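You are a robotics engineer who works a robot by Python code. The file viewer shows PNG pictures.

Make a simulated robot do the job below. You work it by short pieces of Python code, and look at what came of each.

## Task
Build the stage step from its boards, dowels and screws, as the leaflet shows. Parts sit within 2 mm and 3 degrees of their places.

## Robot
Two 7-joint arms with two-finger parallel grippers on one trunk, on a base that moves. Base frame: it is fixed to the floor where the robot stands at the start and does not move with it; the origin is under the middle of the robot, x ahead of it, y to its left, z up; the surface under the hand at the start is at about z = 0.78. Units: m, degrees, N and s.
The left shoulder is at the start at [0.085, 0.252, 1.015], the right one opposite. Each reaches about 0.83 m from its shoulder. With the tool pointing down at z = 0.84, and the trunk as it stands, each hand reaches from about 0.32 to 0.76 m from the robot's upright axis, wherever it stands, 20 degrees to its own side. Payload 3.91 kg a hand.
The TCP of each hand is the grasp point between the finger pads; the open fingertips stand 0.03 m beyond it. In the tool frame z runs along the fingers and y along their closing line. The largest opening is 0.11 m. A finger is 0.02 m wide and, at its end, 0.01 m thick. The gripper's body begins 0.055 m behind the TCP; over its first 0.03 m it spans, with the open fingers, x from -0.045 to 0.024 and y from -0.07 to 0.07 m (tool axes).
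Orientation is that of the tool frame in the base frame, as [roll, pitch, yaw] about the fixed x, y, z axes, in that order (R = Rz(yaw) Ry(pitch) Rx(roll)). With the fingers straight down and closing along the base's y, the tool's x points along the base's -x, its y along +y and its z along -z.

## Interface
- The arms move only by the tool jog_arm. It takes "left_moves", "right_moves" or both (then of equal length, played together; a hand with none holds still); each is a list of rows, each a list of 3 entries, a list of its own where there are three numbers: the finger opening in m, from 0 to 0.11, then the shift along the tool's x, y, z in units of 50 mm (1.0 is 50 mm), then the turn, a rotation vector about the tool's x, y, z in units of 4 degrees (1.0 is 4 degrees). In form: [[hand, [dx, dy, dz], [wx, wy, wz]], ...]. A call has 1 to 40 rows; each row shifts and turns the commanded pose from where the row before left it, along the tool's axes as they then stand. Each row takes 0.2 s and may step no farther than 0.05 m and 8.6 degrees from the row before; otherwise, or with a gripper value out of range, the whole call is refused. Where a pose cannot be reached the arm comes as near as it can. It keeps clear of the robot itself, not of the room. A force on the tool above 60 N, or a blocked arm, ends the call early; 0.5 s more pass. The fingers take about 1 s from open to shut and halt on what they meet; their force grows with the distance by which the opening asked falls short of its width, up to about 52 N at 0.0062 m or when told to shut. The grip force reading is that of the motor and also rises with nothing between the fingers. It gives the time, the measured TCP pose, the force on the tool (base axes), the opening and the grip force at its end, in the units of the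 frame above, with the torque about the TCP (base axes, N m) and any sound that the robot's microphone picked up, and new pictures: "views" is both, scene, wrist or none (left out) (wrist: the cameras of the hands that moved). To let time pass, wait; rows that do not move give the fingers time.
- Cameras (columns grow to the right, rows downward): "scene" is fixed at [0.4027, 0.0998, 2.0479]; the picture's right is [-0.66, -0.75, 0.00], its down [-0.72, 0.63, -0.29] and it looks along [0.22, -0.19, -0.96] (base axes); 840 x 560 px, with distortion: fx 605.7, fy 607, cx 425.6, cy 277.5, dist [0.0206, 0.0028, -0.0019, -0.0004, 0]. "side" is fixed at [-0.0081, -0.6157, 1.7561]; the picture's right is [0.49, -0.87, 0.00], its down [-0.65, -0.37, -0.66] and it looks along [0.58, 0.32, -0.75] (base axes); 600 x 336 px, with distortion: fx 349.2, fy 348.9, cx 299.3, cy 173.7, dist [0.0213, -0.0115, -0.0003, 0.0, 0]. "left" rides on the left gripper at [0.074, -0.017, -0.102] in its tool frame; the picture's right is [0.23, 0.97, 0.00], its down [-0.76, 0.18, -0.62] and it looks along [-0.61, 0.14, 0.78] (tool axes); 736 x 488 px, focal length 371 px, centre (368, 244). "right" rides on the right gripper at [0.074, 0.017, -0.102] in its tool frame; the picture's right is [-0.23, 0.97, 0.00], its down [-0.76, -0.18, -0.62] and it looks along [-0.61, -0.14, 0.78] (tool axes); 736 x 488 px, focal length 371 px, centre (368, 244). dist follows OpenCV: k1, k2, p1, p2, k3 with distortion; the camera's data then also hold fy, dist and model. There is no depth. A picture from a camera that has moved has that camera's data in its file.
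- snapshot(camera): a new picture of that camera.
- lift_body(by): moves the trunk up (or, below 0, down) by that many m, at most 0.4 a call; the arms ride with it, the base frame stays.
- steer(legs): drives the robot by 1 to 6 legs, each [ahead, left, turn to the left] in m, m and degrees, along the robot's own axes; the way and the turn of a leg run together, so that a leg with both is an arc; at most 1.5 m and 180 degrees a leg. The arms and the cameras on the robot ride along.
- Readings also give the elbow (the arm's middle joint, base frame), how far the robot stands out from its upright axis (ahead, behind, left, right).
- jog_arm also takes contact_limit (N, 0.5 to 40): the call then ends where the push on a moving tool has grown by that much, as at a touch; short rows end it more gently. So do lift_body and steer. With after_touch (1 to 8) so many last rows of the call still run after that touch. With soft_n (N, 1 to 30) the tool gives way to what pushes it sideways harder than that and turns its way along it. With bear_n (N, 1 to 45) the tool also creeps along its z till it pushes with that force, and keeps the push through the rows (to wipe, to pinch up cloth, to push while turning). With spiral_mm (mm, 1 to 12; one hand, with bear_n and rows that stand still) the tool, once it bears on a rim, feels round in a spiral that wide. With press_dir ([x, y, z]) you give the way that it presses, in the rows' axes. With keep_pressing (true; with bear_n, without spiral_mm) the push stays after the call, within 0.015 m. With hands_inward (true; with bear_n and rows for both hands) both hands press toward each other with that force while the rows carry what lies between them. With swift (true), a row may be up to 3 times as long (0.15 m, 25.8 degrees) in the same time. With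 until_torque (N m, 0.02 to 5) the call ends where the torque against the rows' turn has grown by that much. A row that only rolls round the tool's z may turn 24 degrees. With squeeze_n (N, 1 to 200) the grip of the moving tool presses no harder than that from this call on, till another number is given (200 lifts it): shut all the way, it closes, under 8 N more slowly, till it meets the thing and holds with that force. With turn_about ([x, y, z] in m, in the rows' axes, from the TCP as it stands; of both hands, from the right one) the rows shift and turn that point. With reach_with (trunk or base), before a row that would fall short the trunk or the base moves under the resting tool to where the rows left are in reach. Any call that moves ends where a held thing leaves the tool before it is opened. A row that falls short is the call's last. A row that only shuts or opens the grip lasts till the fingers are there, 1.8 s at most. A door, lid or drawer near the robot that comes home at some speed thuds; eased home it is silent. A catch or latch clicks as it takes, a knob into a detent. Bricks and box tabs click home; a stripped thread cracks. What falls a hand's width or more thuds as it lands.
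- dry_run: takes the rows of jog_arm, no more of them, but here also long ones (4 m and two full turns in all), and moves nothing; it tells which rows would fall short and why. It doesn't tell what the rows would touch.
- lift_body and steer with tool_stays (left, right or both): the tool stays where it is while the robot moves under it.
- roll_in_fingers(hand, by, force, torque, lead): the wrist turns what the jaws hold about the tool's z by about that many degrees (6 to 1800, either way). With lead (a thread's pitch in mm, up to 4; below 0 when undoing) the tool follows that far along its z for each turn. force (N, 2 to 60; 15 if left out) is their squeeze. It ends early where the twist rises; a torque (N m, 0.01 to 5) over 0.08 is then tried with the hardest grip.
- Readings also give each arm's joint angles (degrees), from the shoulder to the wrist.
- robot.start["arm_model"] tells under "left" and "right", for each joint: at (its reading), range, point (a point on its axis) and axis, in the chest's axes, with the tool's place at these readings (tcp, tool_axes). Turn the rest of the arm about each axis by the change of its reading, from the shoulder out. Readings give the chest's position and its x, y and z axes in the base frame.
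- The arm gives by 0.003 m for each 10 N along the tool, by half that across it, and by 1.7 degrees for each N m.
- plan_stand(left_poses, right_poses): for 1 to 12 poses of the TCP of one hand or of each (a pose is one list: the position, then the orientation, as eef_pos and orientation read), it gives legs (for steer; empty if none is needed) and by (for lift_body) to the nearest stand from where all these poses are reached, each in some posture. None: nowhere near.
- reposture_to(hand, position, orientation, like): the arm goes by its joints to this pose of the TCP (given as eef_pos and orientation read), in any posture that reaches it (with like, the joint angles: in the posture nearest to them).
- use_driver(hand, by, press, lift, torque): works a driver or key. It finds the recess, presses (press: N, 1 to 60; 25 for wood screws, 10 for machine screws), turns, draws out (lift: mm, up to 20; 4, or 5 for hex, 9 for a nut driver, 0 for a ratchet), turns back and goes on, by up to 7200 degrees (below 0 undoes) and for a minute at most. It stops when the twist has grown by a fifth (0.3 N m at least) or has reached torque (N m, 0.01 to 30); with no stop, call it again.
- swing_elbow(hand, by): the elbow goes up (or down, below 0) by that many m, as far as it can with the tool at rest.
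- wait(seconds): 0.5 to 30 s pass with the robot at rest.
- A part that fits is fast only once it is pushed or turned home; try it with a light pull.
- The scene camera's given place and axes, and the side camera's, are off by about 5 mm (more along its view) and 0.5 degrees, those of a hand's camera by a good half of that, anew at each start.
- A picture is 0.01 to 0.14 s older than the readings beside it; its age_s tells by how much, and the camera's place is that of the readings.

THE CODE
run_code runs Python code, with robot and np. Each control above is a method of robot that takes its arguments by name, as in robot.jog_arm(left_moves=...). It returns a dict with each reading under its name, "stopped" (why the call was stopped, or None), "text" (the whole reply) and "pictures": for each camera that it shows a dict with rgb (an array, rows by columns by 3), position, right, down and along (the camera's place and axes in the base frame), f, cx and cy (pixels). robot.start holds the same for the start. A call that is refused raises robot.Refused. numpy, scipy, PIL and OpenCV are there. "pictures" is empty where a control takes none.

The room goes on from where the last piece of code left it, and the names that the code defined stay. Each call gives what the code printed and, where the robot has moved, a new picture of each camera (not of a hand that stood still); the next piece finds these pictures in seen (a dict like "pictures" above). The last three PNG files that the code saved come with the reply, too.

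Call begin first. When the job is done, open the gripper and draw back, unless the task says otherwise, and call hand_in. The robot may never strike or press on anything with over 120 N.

Request:
begin()

```text
The code runs in /workdir/runs/start0.
clock: 0.0
left_eef_pos: [0.4302, -0.0313, 1.065]
left_orientation: [180.0, 0.1, -179.9]
left_ft_force: [-0.6, -0.8, 0.5]
left_torque: [-0.01, -0.02, 0.0]
left_gripper_width: 0.1101
left_finger_force: 0.0
left_joint angles: [140.5, 3.2, -65.7, 86.5, -74.4, 115.2, -89.8]
left_elbow: [0.4055, 0.246, 1.1173]
right_eef_pos: [0.3533, -0.3502, 1.0765]
right_orientation: [-180.0, 0.0, -180.0]
right_ft_force: [0.5, -0.5, 0.1]
right_torque: [0.0, -0.01, 0.04]
right_gripper_width: 0.1102
right_finger_force: 0.0
right_joint angles: [36.9, 122.8, 28.4, 118.1, 133.3, -97.1, 38.8]
right_elbow: [0.1045, -0.5261, 1.2078]
trunk travel left (down, up): [-0.275, 0.239]
robot x, y, heading: [-0.0008, 0.0006, -0.1]
stands out: [0.49, 0.319, 0.32, 0.605]
chest position: [0.0681, 0.0005, 1.0272]
chest axes: [[0.82, 0.0, -0.5723], [0.0, 1.0, 0.0], [0.5723, 0.0, 0.82]]
at 0 s; pictures: scene, right, left, side
```

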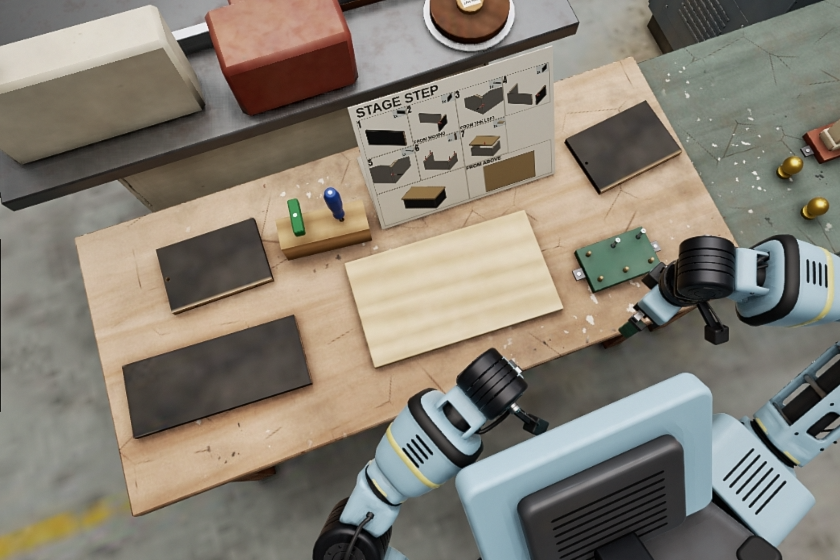

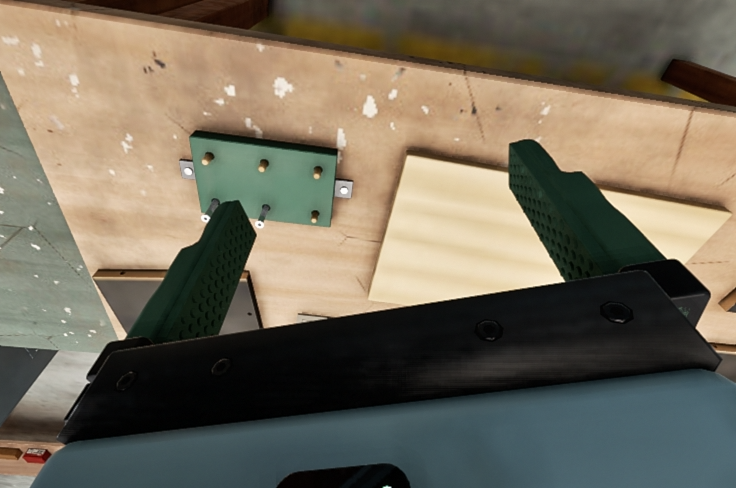

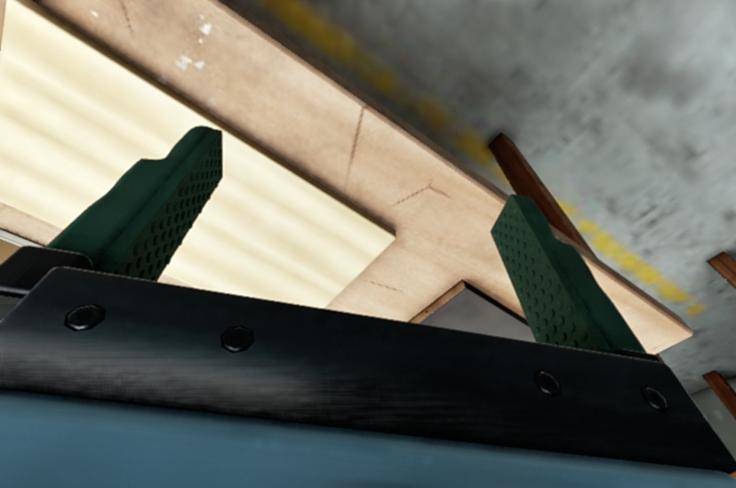

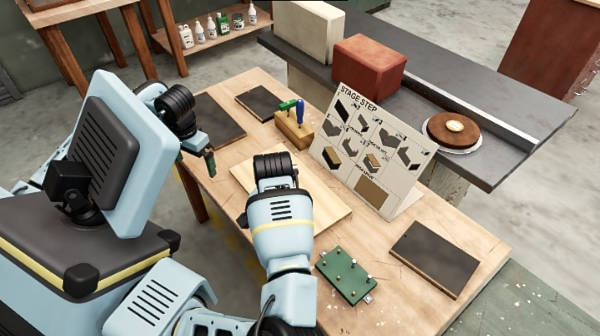

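```python
from PIL import Image
import cv2, os
print(robot.start.keys())
print(robot.start['arm_model'])
P=robot.start['pictures']
for k,v in P.items():
    print(k,{a:b for a,b in v.items() if a!='rgb'})
im=Image.fromarray(P['scene']['rgb'])
im.crop((335,35,575,240)).resize((1200,1025),Image.LANCZOS).save('leaf.png')
print(os.getcwd(), os.listdir('.'))
```

```text
dict_keys(['stopped', 'text', 'clock', 'left_eef_pos', 'left_orientation', 'left_ft_force', 'left_torque', 'left_gripper_width', 'left_finger_force', 'left_joint angles', 'left_elbow', 'right_eef_pos', 'right_orientation', 'right_ft_force', 'right_torque', 'right_gripper_width', 'right_finger_force', 'right_joint angles', 'right_elbow', 'trunk travel left (down, up)', 'robot x, y, heading', 'stands out', 'chest position', 'chest axes', 'pictures', 'arm_model'])
{'left': {'at': [140.52, 3.18, -65.73, 86.46, -74.43, 115.16, -89.77], 'range': [[-66.0, 170.0], [-23.0, 147.0], [-147.0, 147.0], [2.0, 144.0], [-164.0, 164.0], [-115.0, 115.0], [-172.0, 172.0]], 'point': [[0.02, 0.182, 0.0], [0.02, 0.252, 0.0], [0.0834, 0.2575, 0.0769], [0.2227, 0.2432, 0.2655], [0.2182, 0.1575, 0.3221], [0.1669, -0.0315, 0.3947], [0.1984, -0.0315, 0.3496]], 'axis': [[0.0, -1.0, 0.0], [-0.7718, 0.0, 0.6359], [-0.6349, -0.0555, -0.7706], [0.7181, -0.4104, -0.5621], [0.2454, 0.905, -0.3474], [0.8201, -0.0027, 0.5722], [-0.5722, 0.0002, 0.8201]], 'slides': [False, False, False, False, False, False, False], 'tcp': [0.2756, -0.0316, 0.2389], 'tool_axes': [[-0.8201, -0.0012, -0.5722], [-0.0009, 1.0, -0.0008], [0.5722, -0.0002, -0.8201]]}, 'right': {'at': [36.91, 122.82, 28.39, 118.06, 133.26, -97.13, 38.85], 'range': [[-66.0, 170.0], [-23.0, 147.0], [-147.0, 147.0], [2.0, 144.0], [-164.0, 164.0], [-115.0, 115.0], [-172.0, 172.0]], 'point':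 [[0.02, -0.182, 0.0], [0.02, -0.252, 0.0], [-0.0125, -0.3359, 0.0433], [-0.0744, -0.5239, 0.1697], [-0.0213, -0.4813, 0.2466], [0.0962, -0.3512, 0.3603], [0.1277, -0.3512, 0.3152]], 'axis': [[0.0, -1.0, 0.0], [-0.7996, 0.0, -0.6005], [-0.3255, -0.8403, 0.4334], [-0.8242, 0.4769, 0.3055], [0.5621, 0.6228, 0.5443], [0.5143, -0.7785, 0.3596], [0.5729, -0.0001, -0.8196]], 'slides': [False, False, False, False, False, False, False], 'tcp': [0.205, -0.3512, 0.2046], 'tool_axes': [[-0.8196, -0.0005, -0.5729], [-0.0004, 1.0, -0.0003], [0.5729, -0.0001, -0.8196]]}}
scene {'position': array([0.4027, 0.0998, 2.0479]), 'right': array([-0.6579, -0.7531,  0.    ]), 'down': array([-0.72  ,  0.6289, -0.2934]), 'along': array([ 0.221, -0.193, -0.956]), 'f': 605.7, 'cx': 425.6, 'cy': 277.5, 'fy': 607.0, 'dist': array([ 0.0206,  0.0028, -0.0019, -0.0004,  0.    ]), 'model': 'radial', 'age_s': 0.121}
right {'position': array([ 0.2805, -0.3359,  1.1798]), 'right': array([0.2257, 0.9742, 0.0018]), 'down': array([ 0.7605, -0.1774,  0.6247]), 'along': array([ 0.6089, -0.1396, -0.7809]), 'f': 371.3, 'cx': 368.0, 'cy': 244.0, 'age_s': 0.025}
left {'position': array([ 0.3561, -0.05  ,  1.1672]), 'right': array([-2.284e-01,  9.736e-01,  7.000e-04]), 'down': array([0.7619, 0.1783, 0.6228]), 'along': array([ 0.6061,  0.1427, -0.7824]), 'f': 371.3, 'cx': 368.0, 'cy': 244.0, 'age_s': 0.027}
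side {'position': array([-0.0081, -0.6157,  1.7561]), 'right': array([ 0.4897, -0.8719,  0.    ]), 'down': array([-0.6526, -0.3665, -0.6632]), 'along': array([ 0.5782,  0.3248, -0.7484]), 'f': 349.2, 'cx': 299.3, 'cy': 173.7, 'fy': 348.9, 'dist': array([ 0.0213, -0.0115, -0.0003,  0.    ,  0.    ]), 'model': 'radial', 'age_s': 0.111}
/workdir/runs/start0 ['now.json', '.link', 'leaf.png', '.new', '.mark', '.shown', 'printed.txt', 'pics']
at 0 s; pictures: leaf.png
```

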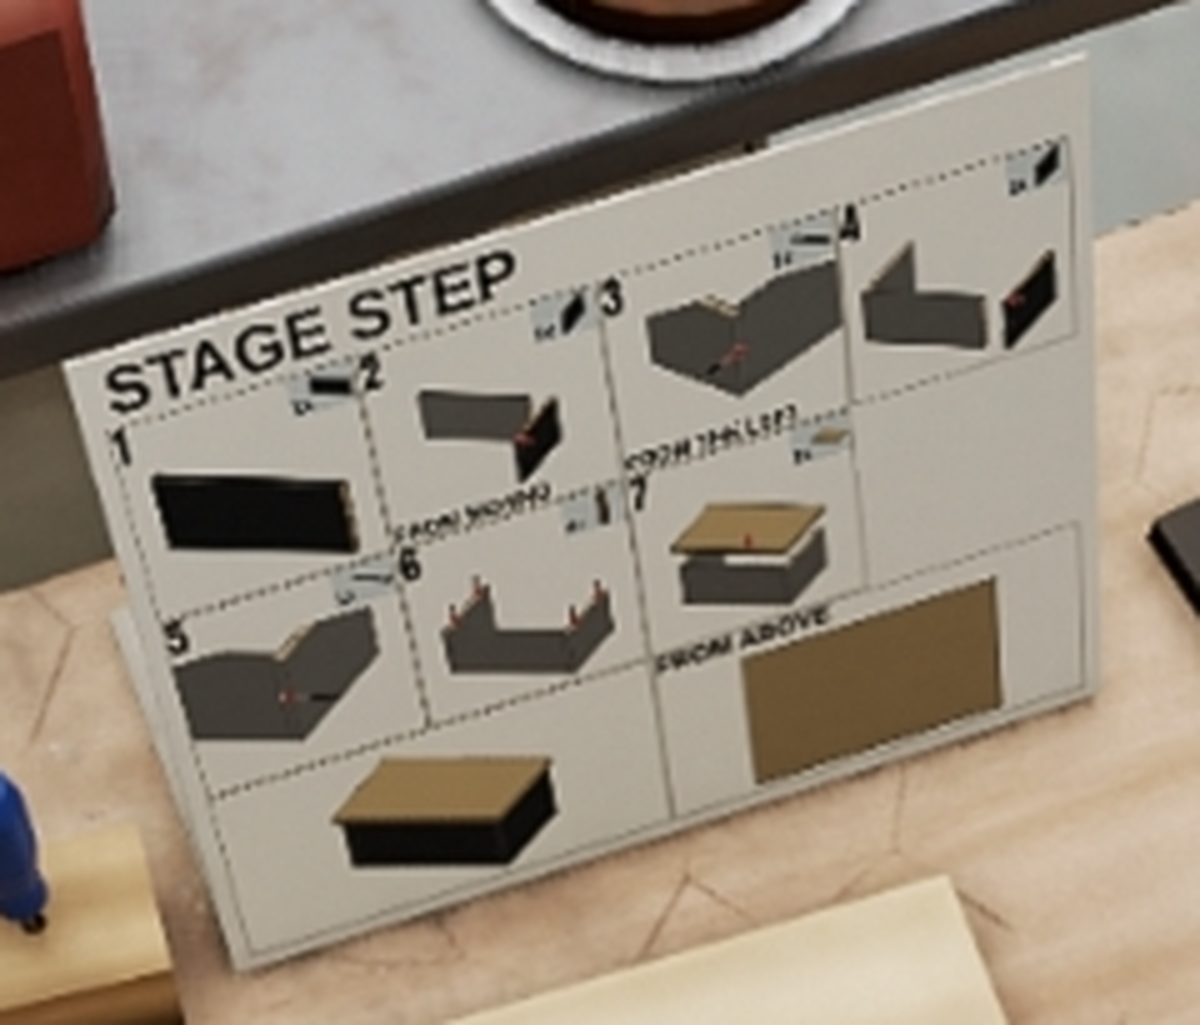

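```python
src = r'''
import numpy as np, cv2
from PIL import Image, ImageDraw
from scipy.spatial.transform import Rotation as Rot
np.set_printoptions(precision=4, suppress=True, linewidth=160)
def camR(p): 
    M=np.array([p['right'],p['down'],p['along']],float).T
    U,S,Vt=np.linalg.svd(M); return U@Vt
def camK(p): return np.array([[p['f'],0,p['cx']],[0,p.get('fy',p['f']),p['cy']],[0,0,1.]])
def ray(p,u,v):
    d=p.get('dist',None)
    if d is not None:
        x,y=cv2.undistortPoints(np.array([[[u,v]]],float),camK(p),np.array(d,float))[0,0]
    else:
        x,y=(u-p['cx'])/p['f'],(v-p['cy'])/p.get('fy',p['f'])
    r=camR(p)@np.array([x,y,1.]); return np.array(p['position'],float), r/np.linalg.norm(r)
def onz(p,u,v,z):
    o,r=ray(p,u,v); return o+r*(z-o[2])/r[2]
def onplane(p,u,v,p0,n):
    o,r=ray(p,u,v); n=np.array(n,float); return o+r*(np.dot(np.array(p0)-o,n)/np.dot(r,n))
def proj(p,X):
    X=np.atleast_2d(np.array(X,float)); c=(X-np.array(p['position']))@camR(p)
    d=p.get('dist',None)
    if d is None: d=np.zeros(5)
    uv,_=cv2.projectPoints(c,np.zeros(3),np.zeros(3),camK(p),np.array(d,float)); return uv[:,0,:]
def tri(obs):
    A=np.zeros((3,3));b=np.zeros(3);L=[]
    for p,u,v in obs:
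        o,r=ray(p,u,v); M=np.eye(3)-np.outer(r,r); A+=M; b+=M@o; L.append((o,M))
    X=np.linalg.solve(A,b); return X,[float(np.linalg.norm(M@(X-o))) for o,M in L]
def crop(p,box,name,s=4,grid=0,marks=None,gain=1.0,gamma=1.0):
    a=p['rgb'] if isinstance(p,dict) else p
    if gain!=1.0 or gamma!=1.0: a=np.clip(255*(a/255.*gain)**gamma,0,255).astype(np.uint8)
    im=Image.fromarray(a).crop(box); im=im.resize((int(im.width*s),int(im.height*s)),Image.BICUBIC)
    d=ImageDraw.Draw(im)
    if grid:
        for x in range((box[0]//grid+1)*grid,box[2],grid):
            X=(x-box[0]+.5)*s; d.line([X,0,X,8],fill=(0,255,255)); d.text((X+2,8),str(x),fill=(0,255,255))
            for y in range((box[1]//grid+1)*grid,box[3],grid):
                Y=(y-box[1]+.5)*s; d.line([X-2,Y,X+2,Y],fill=(0,255,255)); d.line([X,Y-2,X,Y+2],fill=(0,255,255))
        for y in range((box[1]//grid+1)*grid,box[3],grid):
            Y=(y-box[1]+.5)*s; d.line([0,Y,8,Y],fill=(0,255,255)); d.text((10,Y-5),str(y),fill=(0,255,255))
    if marks is not None:
        for u,v in marks:
            X=(u-box[0]+.5)*s;Y=(v-box[1]+.5)*s
            d.line([X-5,Y,X+5,Y],fill=(255,0,0)); d.line([X,Y-5,X,Y+5],fill=(255,0,0))
    if name: im.save(name)
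    return im
def Rof(rpy): return Rot.from_euler('xyz',rpy,degrees=True).as_matrix()
def rpyof(R): return Rot.from_matrix(R).as_euler('xyz',degrees=True)
def Rz(a): return Rot.from_euler('z',a,degrees=True).as_matrix()
def Ry(a): return Rot.from_euler('y',a,degrees=True).as_matrix()
def Rx(a): return Rot.from_euler('x',a,degrees=True).as_matrix()
def Rax(ax,a): 
    ax=np.array(ax,float); return Rot.from_rotvec(ax/np.linalg.norm(ax)*np.radians(a)).as_matrix()
def unit(v): v=np.array(v,float); return v/np.linalg.norm(v)
def Rzx(z,x):
    z=unit(z); x=np.array(x,float); x=unit(x-z*np.dot(x,z)); return np.array([x,np.cross(z,x),z]).T
def Rzy(z,y):
    z=unit(z); y=np.array(y,float); y=unit(y-z*np.dot(y,z)); return np.array([np.cross(y,z),y,z]).T
'''
open('h1.py','w').write(src); exec(src)
S0=P['scene']
pts={'top':[(345,262),(525,210),(563,309),(375,367)],'long':[(122,366),(295,315),(312,384),(135,438)],'sideL':[(156,250),(254,218),(273,279),(173,313)],'sideR':[(565,141),(645,100),(681,151),(599,193)],'tray':[(574,250),(643,226),(662,268),(594,292)],'table':[(75,238),(635,57),(735,240),(134,516)],'leaf':[(383,229),(554,174)],'block':[(277,222),(362,196),(371,238),(288,259)]}
for k,v in pts.items():
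    z=0.78 if k in('table','leaf') else 0.795
    X=np.array([onz(S0,*q,z) for q in v]); print(k); print(X[:,:2], np.linalg.norm(X-np.roll(X,-1,0),axis=1))
crop(S0,(100,170,400,460),'a.png',4,20)
crop(S0,(520,70,760,330),'b.png',4,20)
```

```text
top
[[ 0.8344 -0.044 ]
 [ 0.6646 -0.4243]
 [ 0.4471 -0.3273]
 [ 0.6155  0.053 ]] [0.4165 0.2382 0.4159 0.2394]
long
[[0.9598 0.4433]
 [0.8119 0.1102]
 [0.6737 0.1725]
 [0.8211 0.5022]] [0.3645 0.1516 0.3612 0.1507]
sideL
[[1.1263 0.2492]
 [1.0474 0.0436]
 [0.9063 0.0972]
 [0.9847 0.3015]] [0.2203 0.1509 0.2188 0.151 ]
sideR
[[ 0.7282 -0.6134]
 [ 0.6804 -0.8313]
 [ 0.5341 -0.7947]
 [ 0.5846 -0.5783]] [0.223  0.1508 0.2223 0.1478]
tray
[[ 0.5256 -0.4394]
 [ 0.4649 -0.5939]
 [ 0.371  -0.553 ]
 [ 0.43   -0.4038]] [0.1661 0.1024 0.1605 0.102 ]
table
[[ 1.2749  0.3693]
 [ 0.7822 -0.9121]
 [ 0.3088 -0.7301]
 [ 0.7034  0.5885]] [1.3728 0.5071 1.3764 0.6121]
leaf
[[ 0.8442 -0.1589]
 [ 0.6884 -0.5429]] [0.4144 0.4144]
block
[[ 1.0063  0.0109]
 [ 0.9309 -0.1713]
 [ 0.8401 -0.1223]
 [ 0.9213  0.0452]] [0.1972 0.1033 0.1862 0.0916]
at 0 s; pictures: a.png, b.png
```

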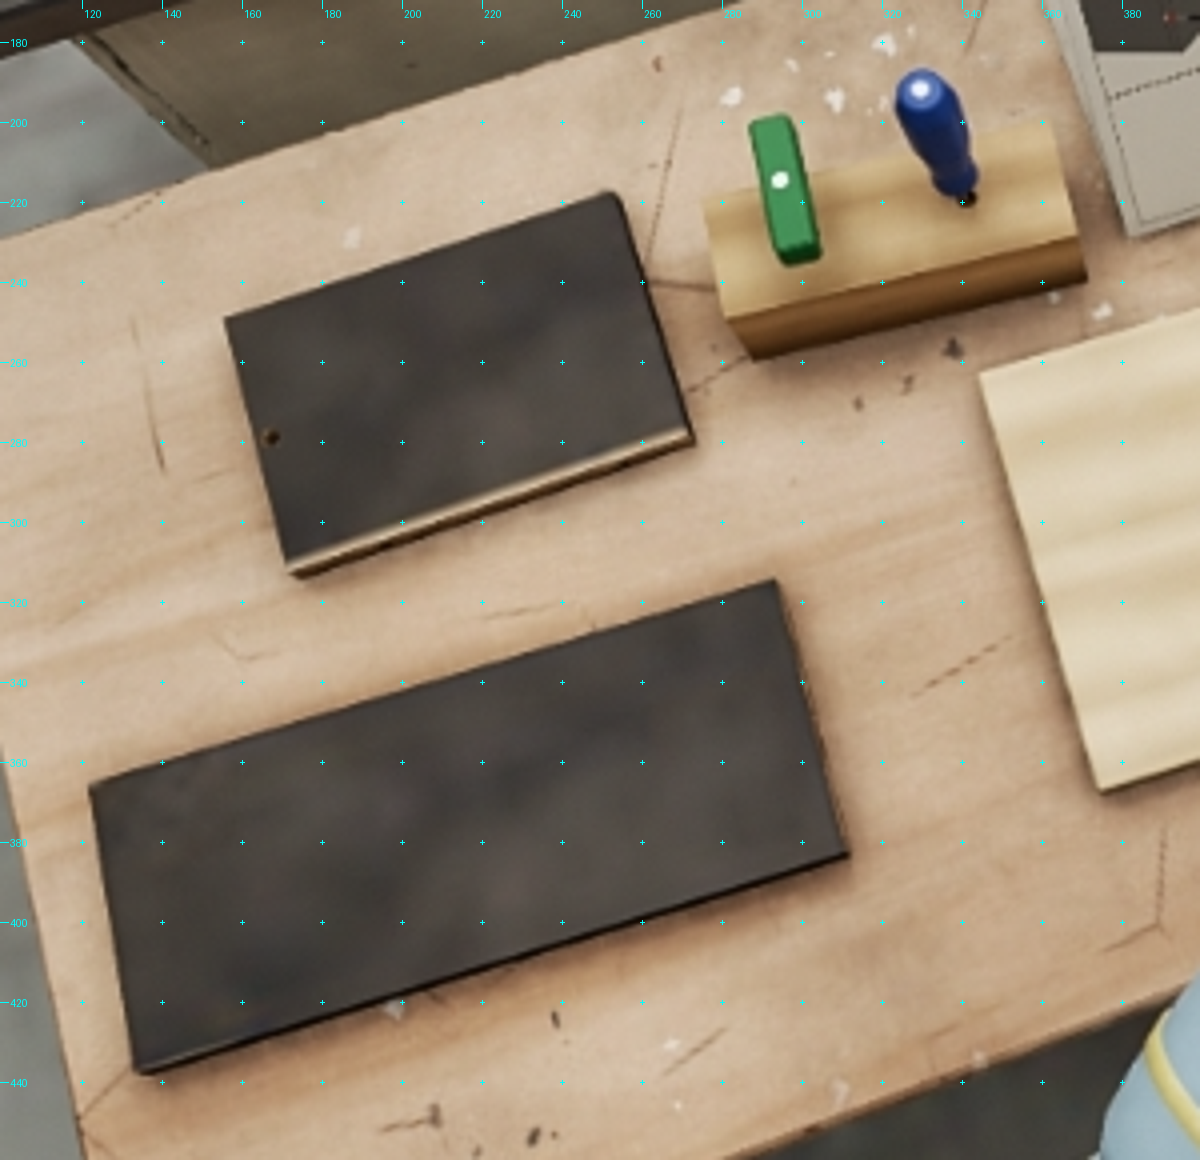

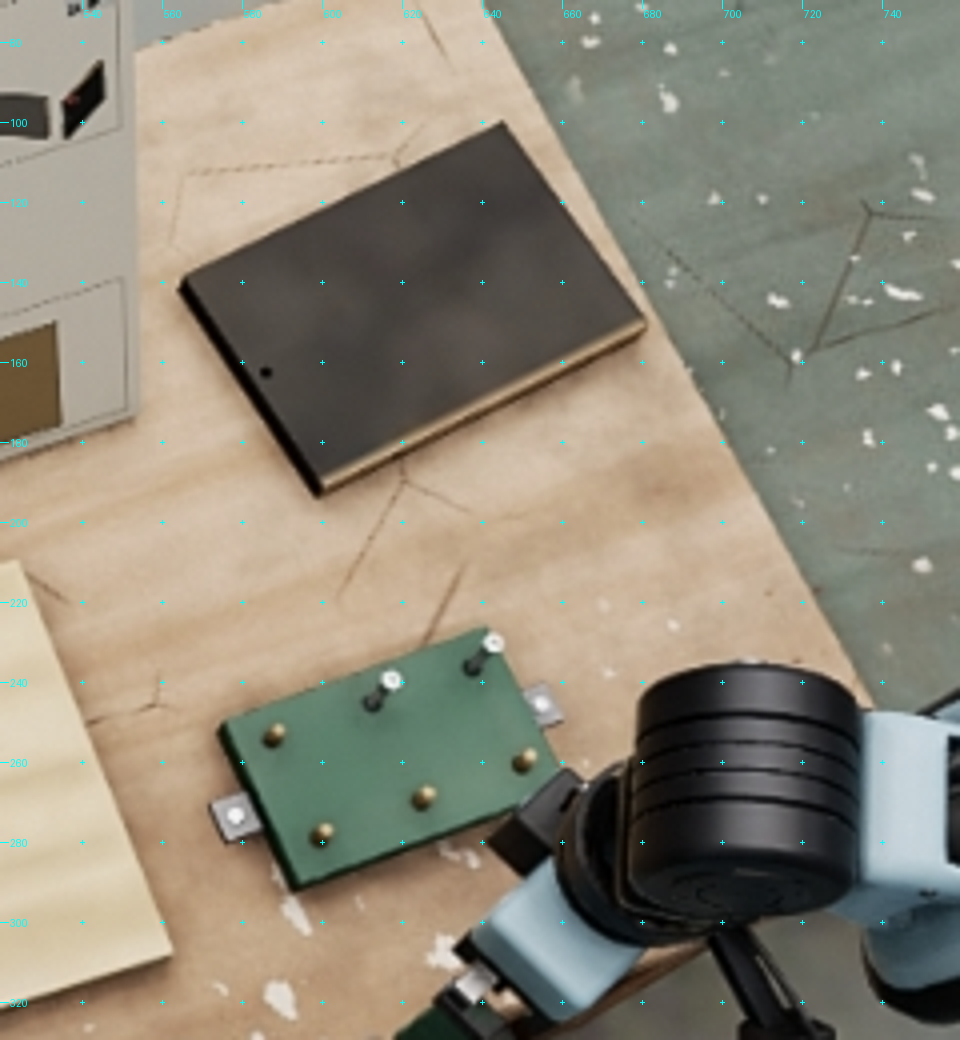

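```python
src2 = r'''
TA=-21.0
RT=Rz(TA)   # table frame -> base
def T2B(p): return RT@np.array(p,float)
def B2T(p): return np.array(p,float)@RT
class St: pass
try: G
except NameError:
    G=St(); G.last=robot.start; G.open={'left':0.11,'right':0.11}; G.log=[]
def upd(r):
    if 'left_eef_pos' in r: G.last=r
    return r
def pose(h,r=None):
    r=r or G.last; return np.array(r[h+'_eef_pos'],float), Rof(r[h+'_orientation'])
def mkrows(p0,R0,wps,op,step=0.04,astep=7.0,n=None):
    rows=[]; p=p0.copy(); R=R0.copy()
    for w in wps:
        p1=np.array(w[0],float) if w[0] is not None else p.copy(); R1=w[1] if w[1] is not None else R.copy()
        o=w[2] if len(w)>2 and w[2] is not None else op; op=o
        rv=Rot.from_matrix(R.T@R1).as_rotvec()
        k=n or max(1,int(np.ceil(max(np.linalg.norm(p1-p)/step,np.degrees(np.linalg.norm(rv))/astep)-1e-9)))
        dp=(p1-p)/k; dR=Rot.from_rotvec(rv/k).as_matrix()
        for i in range(k):
            rows.append([float(o),[float(x) for x in R.T@dp/0.05],[float(x) for x in np.degrees(rv/k)/4]])
            p=p+dp; R=R@dR
    return rows
def show(r=None,hs=('left','right')):
    r=r or G.last
    for h in hs:
        p,R=pose(h,r)
        print(h,'T',B2T(p),'z',B2T(R[:,2]).round(3),'y',B2T(R[:,1]).round(3),'F_T',B2T(r[h+'_ft_force']).round(1),'M_T',B2T(r[h+'_torque']).round(2),'w',r[h+'_gripper_width'],'gf',r[h+'_finger_force'],'q',r[h+'_joint angles'])
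    print('  t',r['clock'],'stopped',r['stopped'],'base',r['robot x, y, heading'],'trunk',r['trunk travel left (down, up)'], notes(r))
def notes(r):
    keys=[k+':' for k in r.keys()]
    return [l for l in r['text'].split('\n') if l.strip() and not any(l.startswith(k) for k in keys)]+[f'{k}: {r[k]}' for k in r if k not in robot.start]
def dry(h,wps,**k):
    p,R=pose(h); rows=mkrows(p,R,wps,G.open[h],step=k.get('step',0.2),astep=k.get('astep',30))
    r=robot.dry_run(**{h+'_moves':rows}); return r['text']
'''
open('h2.py','w').write(src2); exec(src2)
show()
for k,v in pts.items():
    z=0.78 if k in('table','leaf') else 0.795
    X=np.array([B2T(onz(S0,*q,z)) for q in v]); print(k, X[:,:2].round(3).tolist())
SD=P['side']
print(tri([(S0,348,106),(SD,340,82)]), tri([(S0,552,45),(SD,435,153)]), tri([(S0,383,229),(SD,309,153)]), tri([(S0,554,174),(SD,389,222)]))
for X in [tri([(S0,348,106),(SD,340,82)]), tri([(S0,552,45),(SD,435,153)]), tri([(S0,383,229),(SD,309,153)]), tri([(S0,554,174),(SD,389,222)])]: print(B2T(X[0]))
# right hand look pose
Rl=RT@Ry(-40)@Rof([180,0,180])
print(Rl)
print(dry('right',[(T2B([0.62,-0.08,1.0]),Rl)]))
```

```text
left T [0.4128 0.1249 1.065 ] z [ 0.002  0.001 -1.   ] y [-0.36   0.933  0.   ] F_T [-0.3 -1.   0.5] M_T [-0.   -0.02  0.  ] w 0.1101 gf 0.0 q [140.5, 3.2, -65.7, 86.5, -74.4, 115.2, -89.8]
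right T [ 0.4553 -0.2003  1.0765] z [ 0. -0. -1.] y [-0.358  0.934 -0.   ] F_T [ 0.6 -0.3  0.1] M_T [ 0.   -0.01  0.04] w 0.1102 gf 0.0 q [36.9, 122.8, 28.4, 118.1, 133.3, -97.1, 38.8]
  t 0.0 stopped None base [-0.0008, 0.0006, -0.1] trunk [-0.275, 0.239] []
top [[0.795, 0.258], [0.773, -0.158], [0.535, -0.145], [0.556, 0.27]]
long [[0.737, 0.758], [0.719, 0.394], [0.567, 0.402], [0.587, 0.763]]
sideL [[0.962, 0.636], [0.962, 0.416], [0.811, 0.416], [0.811, 0.634]]
sideR [[0.9, -0.312], [0.933, -0.532], [0.783, -0.551], [0.753, -0.33]]
tray [[0.648, -0.222], [0.647, -0.388], [0.545, -0.383], [0.546, -0.223]]
table [[1.058, 0.802], [1.057, -0.571], [0.55, -0.571], [0.446, 0.802]]
leaf [[0.845, 0.154], [0.837, -0.26]]
block [[0.936, 0.371], [0.931, 0.174], [0.828, 0.187], [0.844, 0.372]]
(array([ 0.99  , -0.2178,  1.0421]), [0.002974434256345817, 0.002974434256346054]) (array([ 0.8335, -0.6099,  1.0223]), [0.005675733775346457, 0.005675733775346285]) (array([ 0.8537, -0.1661,  0.7758]), [0.009502754323146298, 0.009502754323146012]) (array([ 0.6961, -0.5515,  0.7788]), [0.00964476156828643, 0.009644761568286288])
[1.0023 0.1514 1.0421]
[ 0.9967 -0.2707  1.0223]
[0.8565 0.1509 0.7758]
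[ 0.8475 -0.2654  0.7788]
[[-0.7152  0.3584  0.6001]
 [ 0.2745  0.9336 -0.2304]
 [-0.6428  0.     -0.766 ]]
every row is in reach
at 0 s; pictures: scene, side
```

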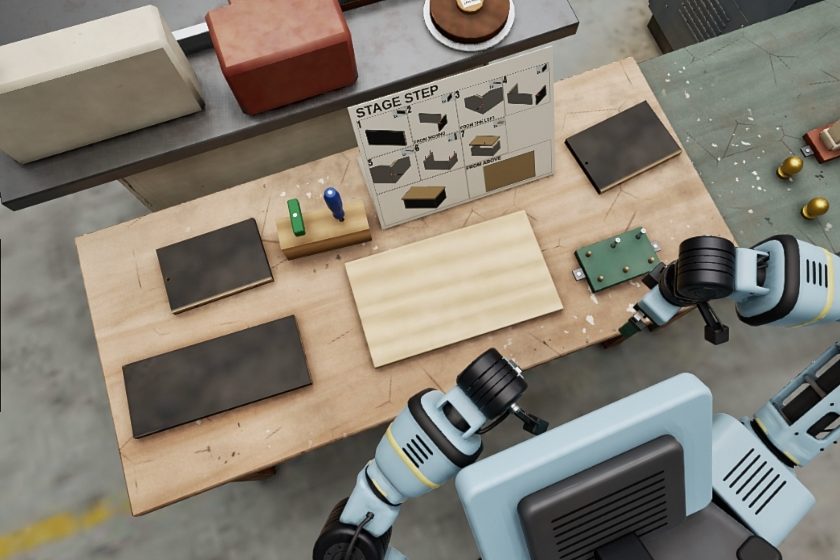

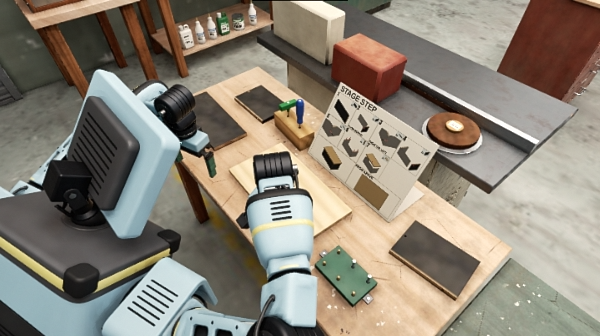

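```python
src3 = r'''
def go(h,wps,op=None,step=0.04,astep=7.0,hold=0,n=None,quiet=False,frm=None,**kw):
    # wps in TABLE frame: list of (pos or None, R or None[, opening])
    if op is None: op=G.open[h]
    p,R=pose(h) if frm is None else (T2B(frm[0]),RT@frm[1])
    W=[((T2B(w[0]) if w[0] is not None else None),(RT@w[1] if w[1] is not None else None))+tuple(w[2:]) for w in wps]
    rows=mkrows(p,R,W,op,step,astep,n)
    o=rows[-1][0] if rows else op
    rows+= [[o,[0,0,0],[0,0,0]] for _ in range(hold)]
    r=None
    for i in range(0,len(rows),40):
        r=upd(robot.jog_arm(**{h+'_moves':rows[i:i+40]},**kw))
        if r['stopped']: break
    G.open[h]=o
    if not quiet: show(r,(h,))
    return r
def tp(h,r=None):
    p,R=pose(h,r); return B2T(p),RT.T@R
def dryT(h,wps,**k):
    W=[((T2B(w[0]) if w[0] is not None else None),(RT@w[1] if w[1] is not None else None)) for w in wps]
    return dry(h,W,**k)
def toT(p):
    q=dict(p)
    for k in('position','right','down','along'): q[k]=B2T(p[k])
    return q
def snap(c):
    r=robot.snapshot(camera=c); return toT(r['pictures'][c])
DOWN=Rof([180,0,180])
'''
open('h3.py','w').write(src3); exec(src3)
print(dryT('right',[([0.74,-0.05,1.04],Ry(-40)@DOWN)]))
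r=go('right',[([0.74,-0.05,1.04],Ry(-40)@DOWN)])
print(r['text'])
p=snap('right')
Image.fromarray(p['rgb']).rotate(180).resize((1472,976),Image.BICUBIC).save('a.png')
```

```text
every row is in reach
right T [ 0.7431 -0.0508  1.0397] z [ 0.64   0.    -0.768] y [-0.  1.  0.] F_T [-0.  -0.8 -0.1] M_T [-0.03 -0.02 -0.04] w 0.1102 gf 0.0 q [-12.5, 142.4, 54.1, 86.6, 86.6, -67.4, 67.0]
  t 2.3 stopped None base [-0.0008, 0.0006, -0.1] trunk [-0.275, 0.239] ["right joints allow a turn about the tool's z of: [100.0, -240.0]"]
clock: 2.3
left_eef_pos: [0.4301, -0.0312, 1.0653]
left_orientation: [180.0, 0.1, -179.9]
left_ft_force: [0.7, 0.0, -0.2]
left_torque: [-0.03, -0.01, 0.0]
left_gripper_width: 0.1101
left_finger_force: 0.0
left_joint angles: [140.7, 3.1, -65.7, 86.4, -74.4, 115.3, -89.8]
left_elbow: [0.4055, 0.246, 1.1173]
right_eef_pos: [0.6756, -0.3137, 1.0397]
right_orientation: [180.0, 39.8, 159.0]
right_ft_force: [-0.3, -0.7, -0.1]
right_torque: [-0.04, -0.01, -0.04]
right_gripper_width: 0.1102
right_finger_force: 0.0
right_joint angles: [-12.5, 142.4, 54.1, 86.6, 86.6, -67.4, 67.0]
right_elbow: [0.3021, -0.4352, 1.1906]
right joints allow a turn about the tool's z of: [100.0, -240.0]
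trunk travel left (down, up): [-0.275, 0.239]
robot x, y, heading: [-0.0008, 0.0006, -0.1]
stands out: [0.723, 0.319, 0.32, 0.517]
chest position: [0.0683, 0.0011, 1.025]
chest axes: [[0.8196, -0.0001, -0.5729], [0.0001, 1.0, -0.0001], [0.5729, 0.0, 0.8196]]
at 2 s; pictures: scene, right, side, a.png
```

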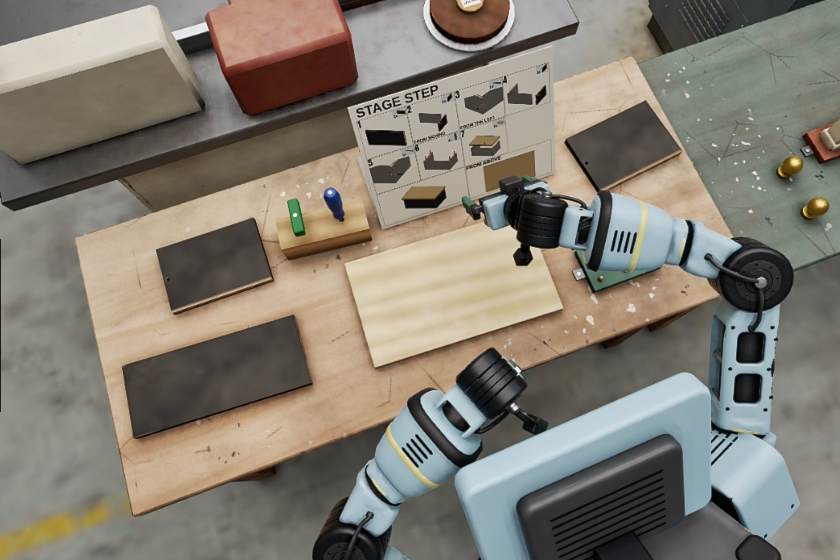

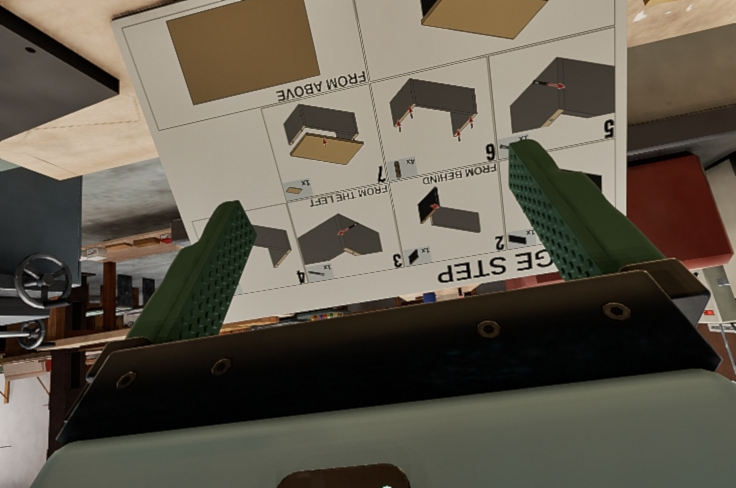

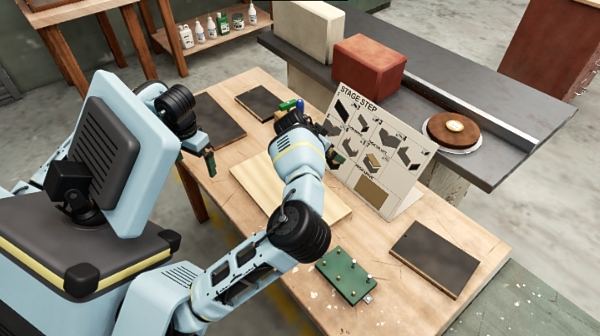

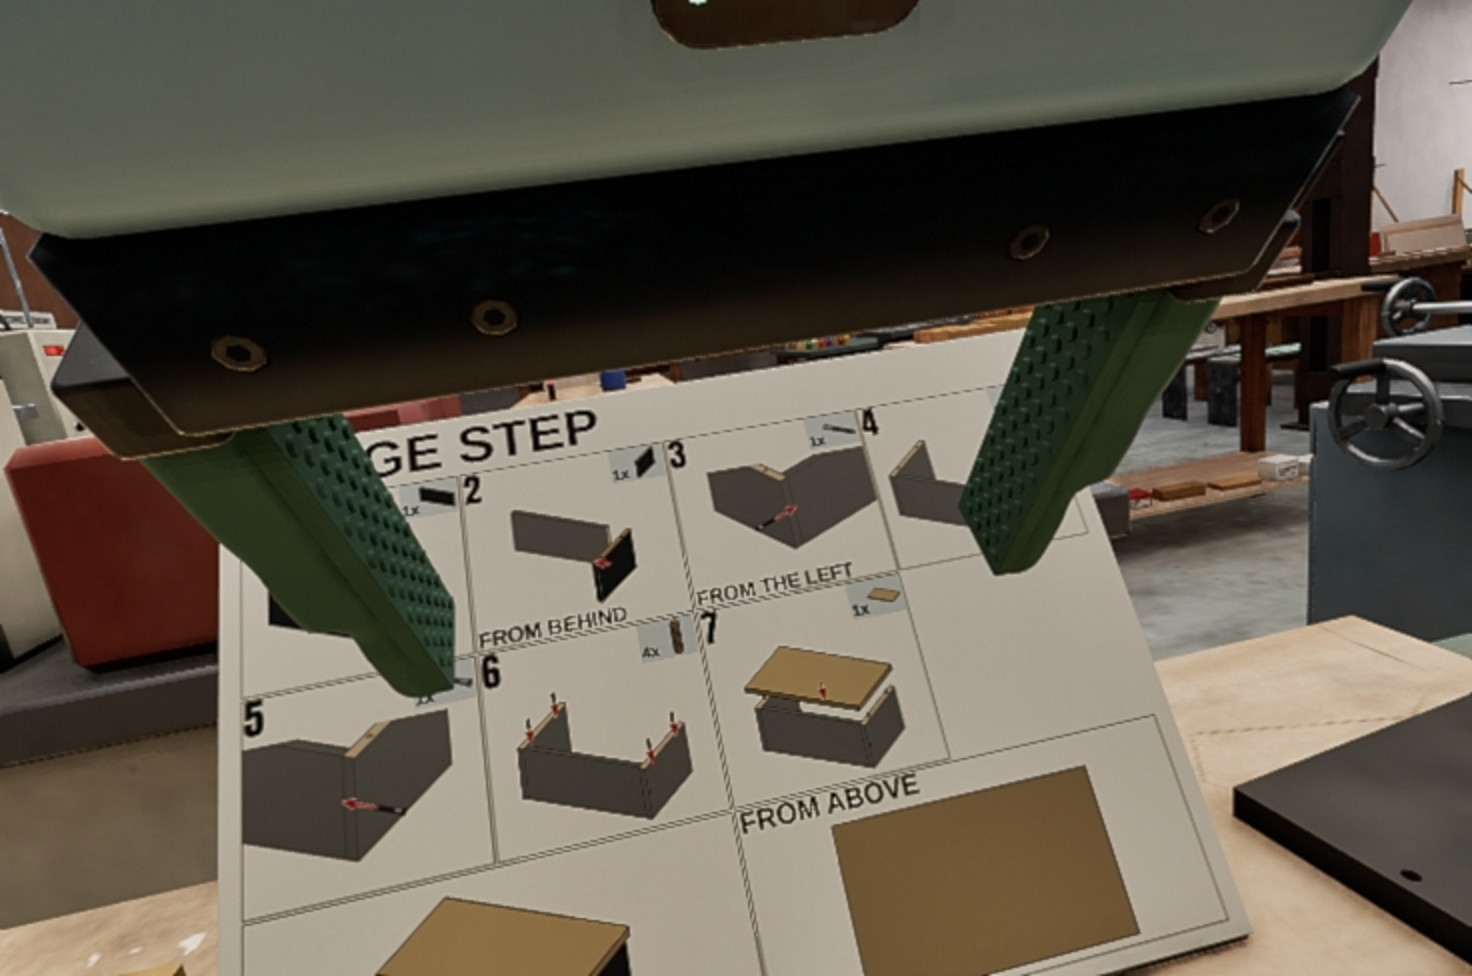

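```python
src4=r'''
CAMP={'left':np.array([0.074,-0.017,-0.102]),'right':np.array([0.074,0.017,-0.102])}
def camtool(h):
    p=robot.start['pictures'][h]; t,R=pose(h,robot.start)
    return R.T@(p['position']-t), R.T@camR(p)
def lookpose(h,target,R,dist,uv=(368,120)):
    c,Rc=camtool(h); d=Rc@unit([(uv[0]-368)/371.3,(uv[1]-244)/371.3,1])
    return np.array(target)-R@(c+d*dist),R
def rect(p,o,ex,ey,w,hh,res):
    # picture of the plane: o = top left corner, ex right, ey down
    us,vs=np.meshgrid(np.arange(int(w/res))*res,np.arange(int(hh/res))*res)
    X=np.array(o)[None]+us.reshape(-1,1)*np.array(ex)[None]+vs.reshape(-1,1)*np.array(ey)[None]
    c=(X-np.array(p['position']))@camR(p)
    x=c[:,0]/c[:,2]; y=c[:,1]/c[:,2]
    d=p.get('dist',None)
    if d is not None:
        r2=x*x+y*y; k=1+d[0]*r2+d[1]*r2*r2
        x,y=x*k+2*d[2]*x*y+d[3]*(r2+2*x*x), y*k+d[2]*(r2+2*y*y)+2*d[3]*x*y
    u=(x*p['f']+p['cx']).reshape(us.shape).astype(np.float32); v=(y*p.get('fy',p['f'])+p['cy']).reshape(us.shape).astype(np.float32)
    u[c[:,2].reshape(us.shape)<=0]=-10
    return cv2.remap(p['rgb'],u,v,cv2.INTER_CUBIC)
'''
open('h4.py','w').write(src4); exec(src4)
print(camtool('right'),camtool('left'))
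ln=unit([-0.861,0,0.509]); l0=np.array([0.85,0,0.778]); lu=unit([0.15,0,0.254])
ims=[]
for (y,s) in [(-0.15,0.225),(0.04,0.225),(0.04,0.14),(-0.08,0.14)]:
    tg=l0+lu*s+np.array([0,y,0])
    pp,RR=lookpose('right',tg,Ry(-38)@DOWN,0.235)
    print(pp,np.dot(pp+RR[:,2]*0.03-l0,ln),dryT('right',[(pp,RR)]))
    go('right',[(pp,RR)],hold=1)
    p=snap('right')
    ims.append(rect(p,tg+lu*0.06+np.array([0,0.12,0]),[0,-1,0],-lu,0.24,0.12,0.0002))
Image.fromarray(np.vstack(ims[:2])).save('a.png');Image.fromarray(np.vstack(ims[2:])).save('b.png')
```

```text
(array([ 0.0728,  0.0143, -0.1033]), array([[-0.2257, -0.7605, -0.6089],
       [ 0.9742, -0.1774, -0.1396],
       [-0.0018, -0.6247,  0.7809]])) (array([ 0.074 , -0.0186, -0.1023]), array([[ 0.2267, -0.7632, -0.605 ],
       [ 0.974 ,  0.177 ,  0.1417],
       [-0.0011, -0.6214,  0.7835]]))
[ 0.8872 -0.1464  1.0603] 0.08364340059072907 right hand would fall short: row 1 (row 1: joint 2 at its end (1 is at the shoulder); short by 0.015 m and 0.0 degrees; another posture of the arm reaches the last pose; with reach_with the robot looks for a place from which the rows are in reach)
right T [ 0.8721 -0.1367  1.0584] z [ 0.618 -0.    -0.786] y [0.002 1.    0.001] F_T [-0.  -0.8  0.6] M_T [ 0.   -0.01 -0.01] w 0.1102 gf 0.2 q [-30.7, 147.1, 74.9, 41.3, 86.2, -70.4, 29.6]
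  t 4.0 stopped None base [-0.0008, 0.0006, -0.1] trunk [-0.275, 0.239] ['right hand out of reach, approached as far as the arm can: row 5 (row 5: joint 2 at its end (1 is at the shoulder); short by 0.016 m and 0.0 degrees)', "right joints allow a turn about the tool's z of: [140.0, -200.0]"]
[0.8872 0.0436 1.0603] 0.08364340059072907 right hand would fall short: row 1 (row 1: joint 2 at its end (1 is at the shoulder); short by 0.177 m and 0.0 degrees; no clear posture reaches the last pose from here; it does with the base 0.1 m ahead and 0.0 to the left; with reach_with the robot looks for a place from which the rows are in reach)
right T [ 0.8725 -0.134   1.0602] z [ 0.62   0.    -0.785] y [0.003 1.    0.003] F_T [-0.3 -0.6  0.1] M_T [ 0.    0.   -0.02] w 0.1102 gf 0.0 q [-37.6, 146.6, 92.3, 41.5, 72.5, -75.2, 29.1]
  t 4.8 stopped None base [-0.0008, 0.0006, -0.1] trunk [-0.275, 0.239] ['right hand out of reach, approached as far as the arm can: row 1 (row 1: joint 2 at its end (1 is at the shoulder); short by 0.032 m and 0.0 degrees)', "right joints allow a turn about the tool's z of: [140.0, -200.0]"]
[0.844  0.0436 0.9871] 0.08360421999809911 right hand would fall short: row 1 (row 1: joint 2 at its end (1 is at the shoulder); short by 0.186 m and 0.0 degrees; another posture of the arm reaches the last pose; with reach_with the robot looks for a place from which the rows are in reach)
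right T [ 0.8705 -0.125   1.0565] z [ 0.62   0.    -0.785] y [0.003 1.    0.003] F_T [ 0.1 -0.6 -0.4] M_T [-0.04  0.01  0.  ] w 0.1102 gf 0.2 q [-37.9, 146.7, 91.8, 43.3, 72.2, -75.1, 31.0]
  t 5.5 stopped None base [-0.0008, 0.0006, -0.1] trunk [-0.275, 0.239] ['right hand out of reach, approached as far as the arm can: row 1 (row 1: joint 2 at its end (1 is at the shoulder); short by 0.028 m and 0.0 degrees)', "right joints allow a turn about the tool's z of: [140.0, -200.0]"]
[ 0.844  -0.0764  0.9871] 0.08360421999809911 every row is in reach
right T [ 0.8426 -0.0735  0.9869] z [ 0.62   0.004 -0.785] y [-0.008  1.    -0.001] F_T [-0.6 -0.3  0.2] M_T [-0.   -0.02 -0.03] w 0.1102 gf 0.0 q [-41.0, 143.5, 87.7, 60.3, 69.5, -73.3, 46.4]
  t 6.7 stopped None base [-0.0008, 0.0006, -0.1] trunk [-0.275, 0.239] ["right joints allow a turn about the tool's z of: [130.0, -220.0]"]
at 7 s; pictures: scene, right, side, a.png, b.png
```

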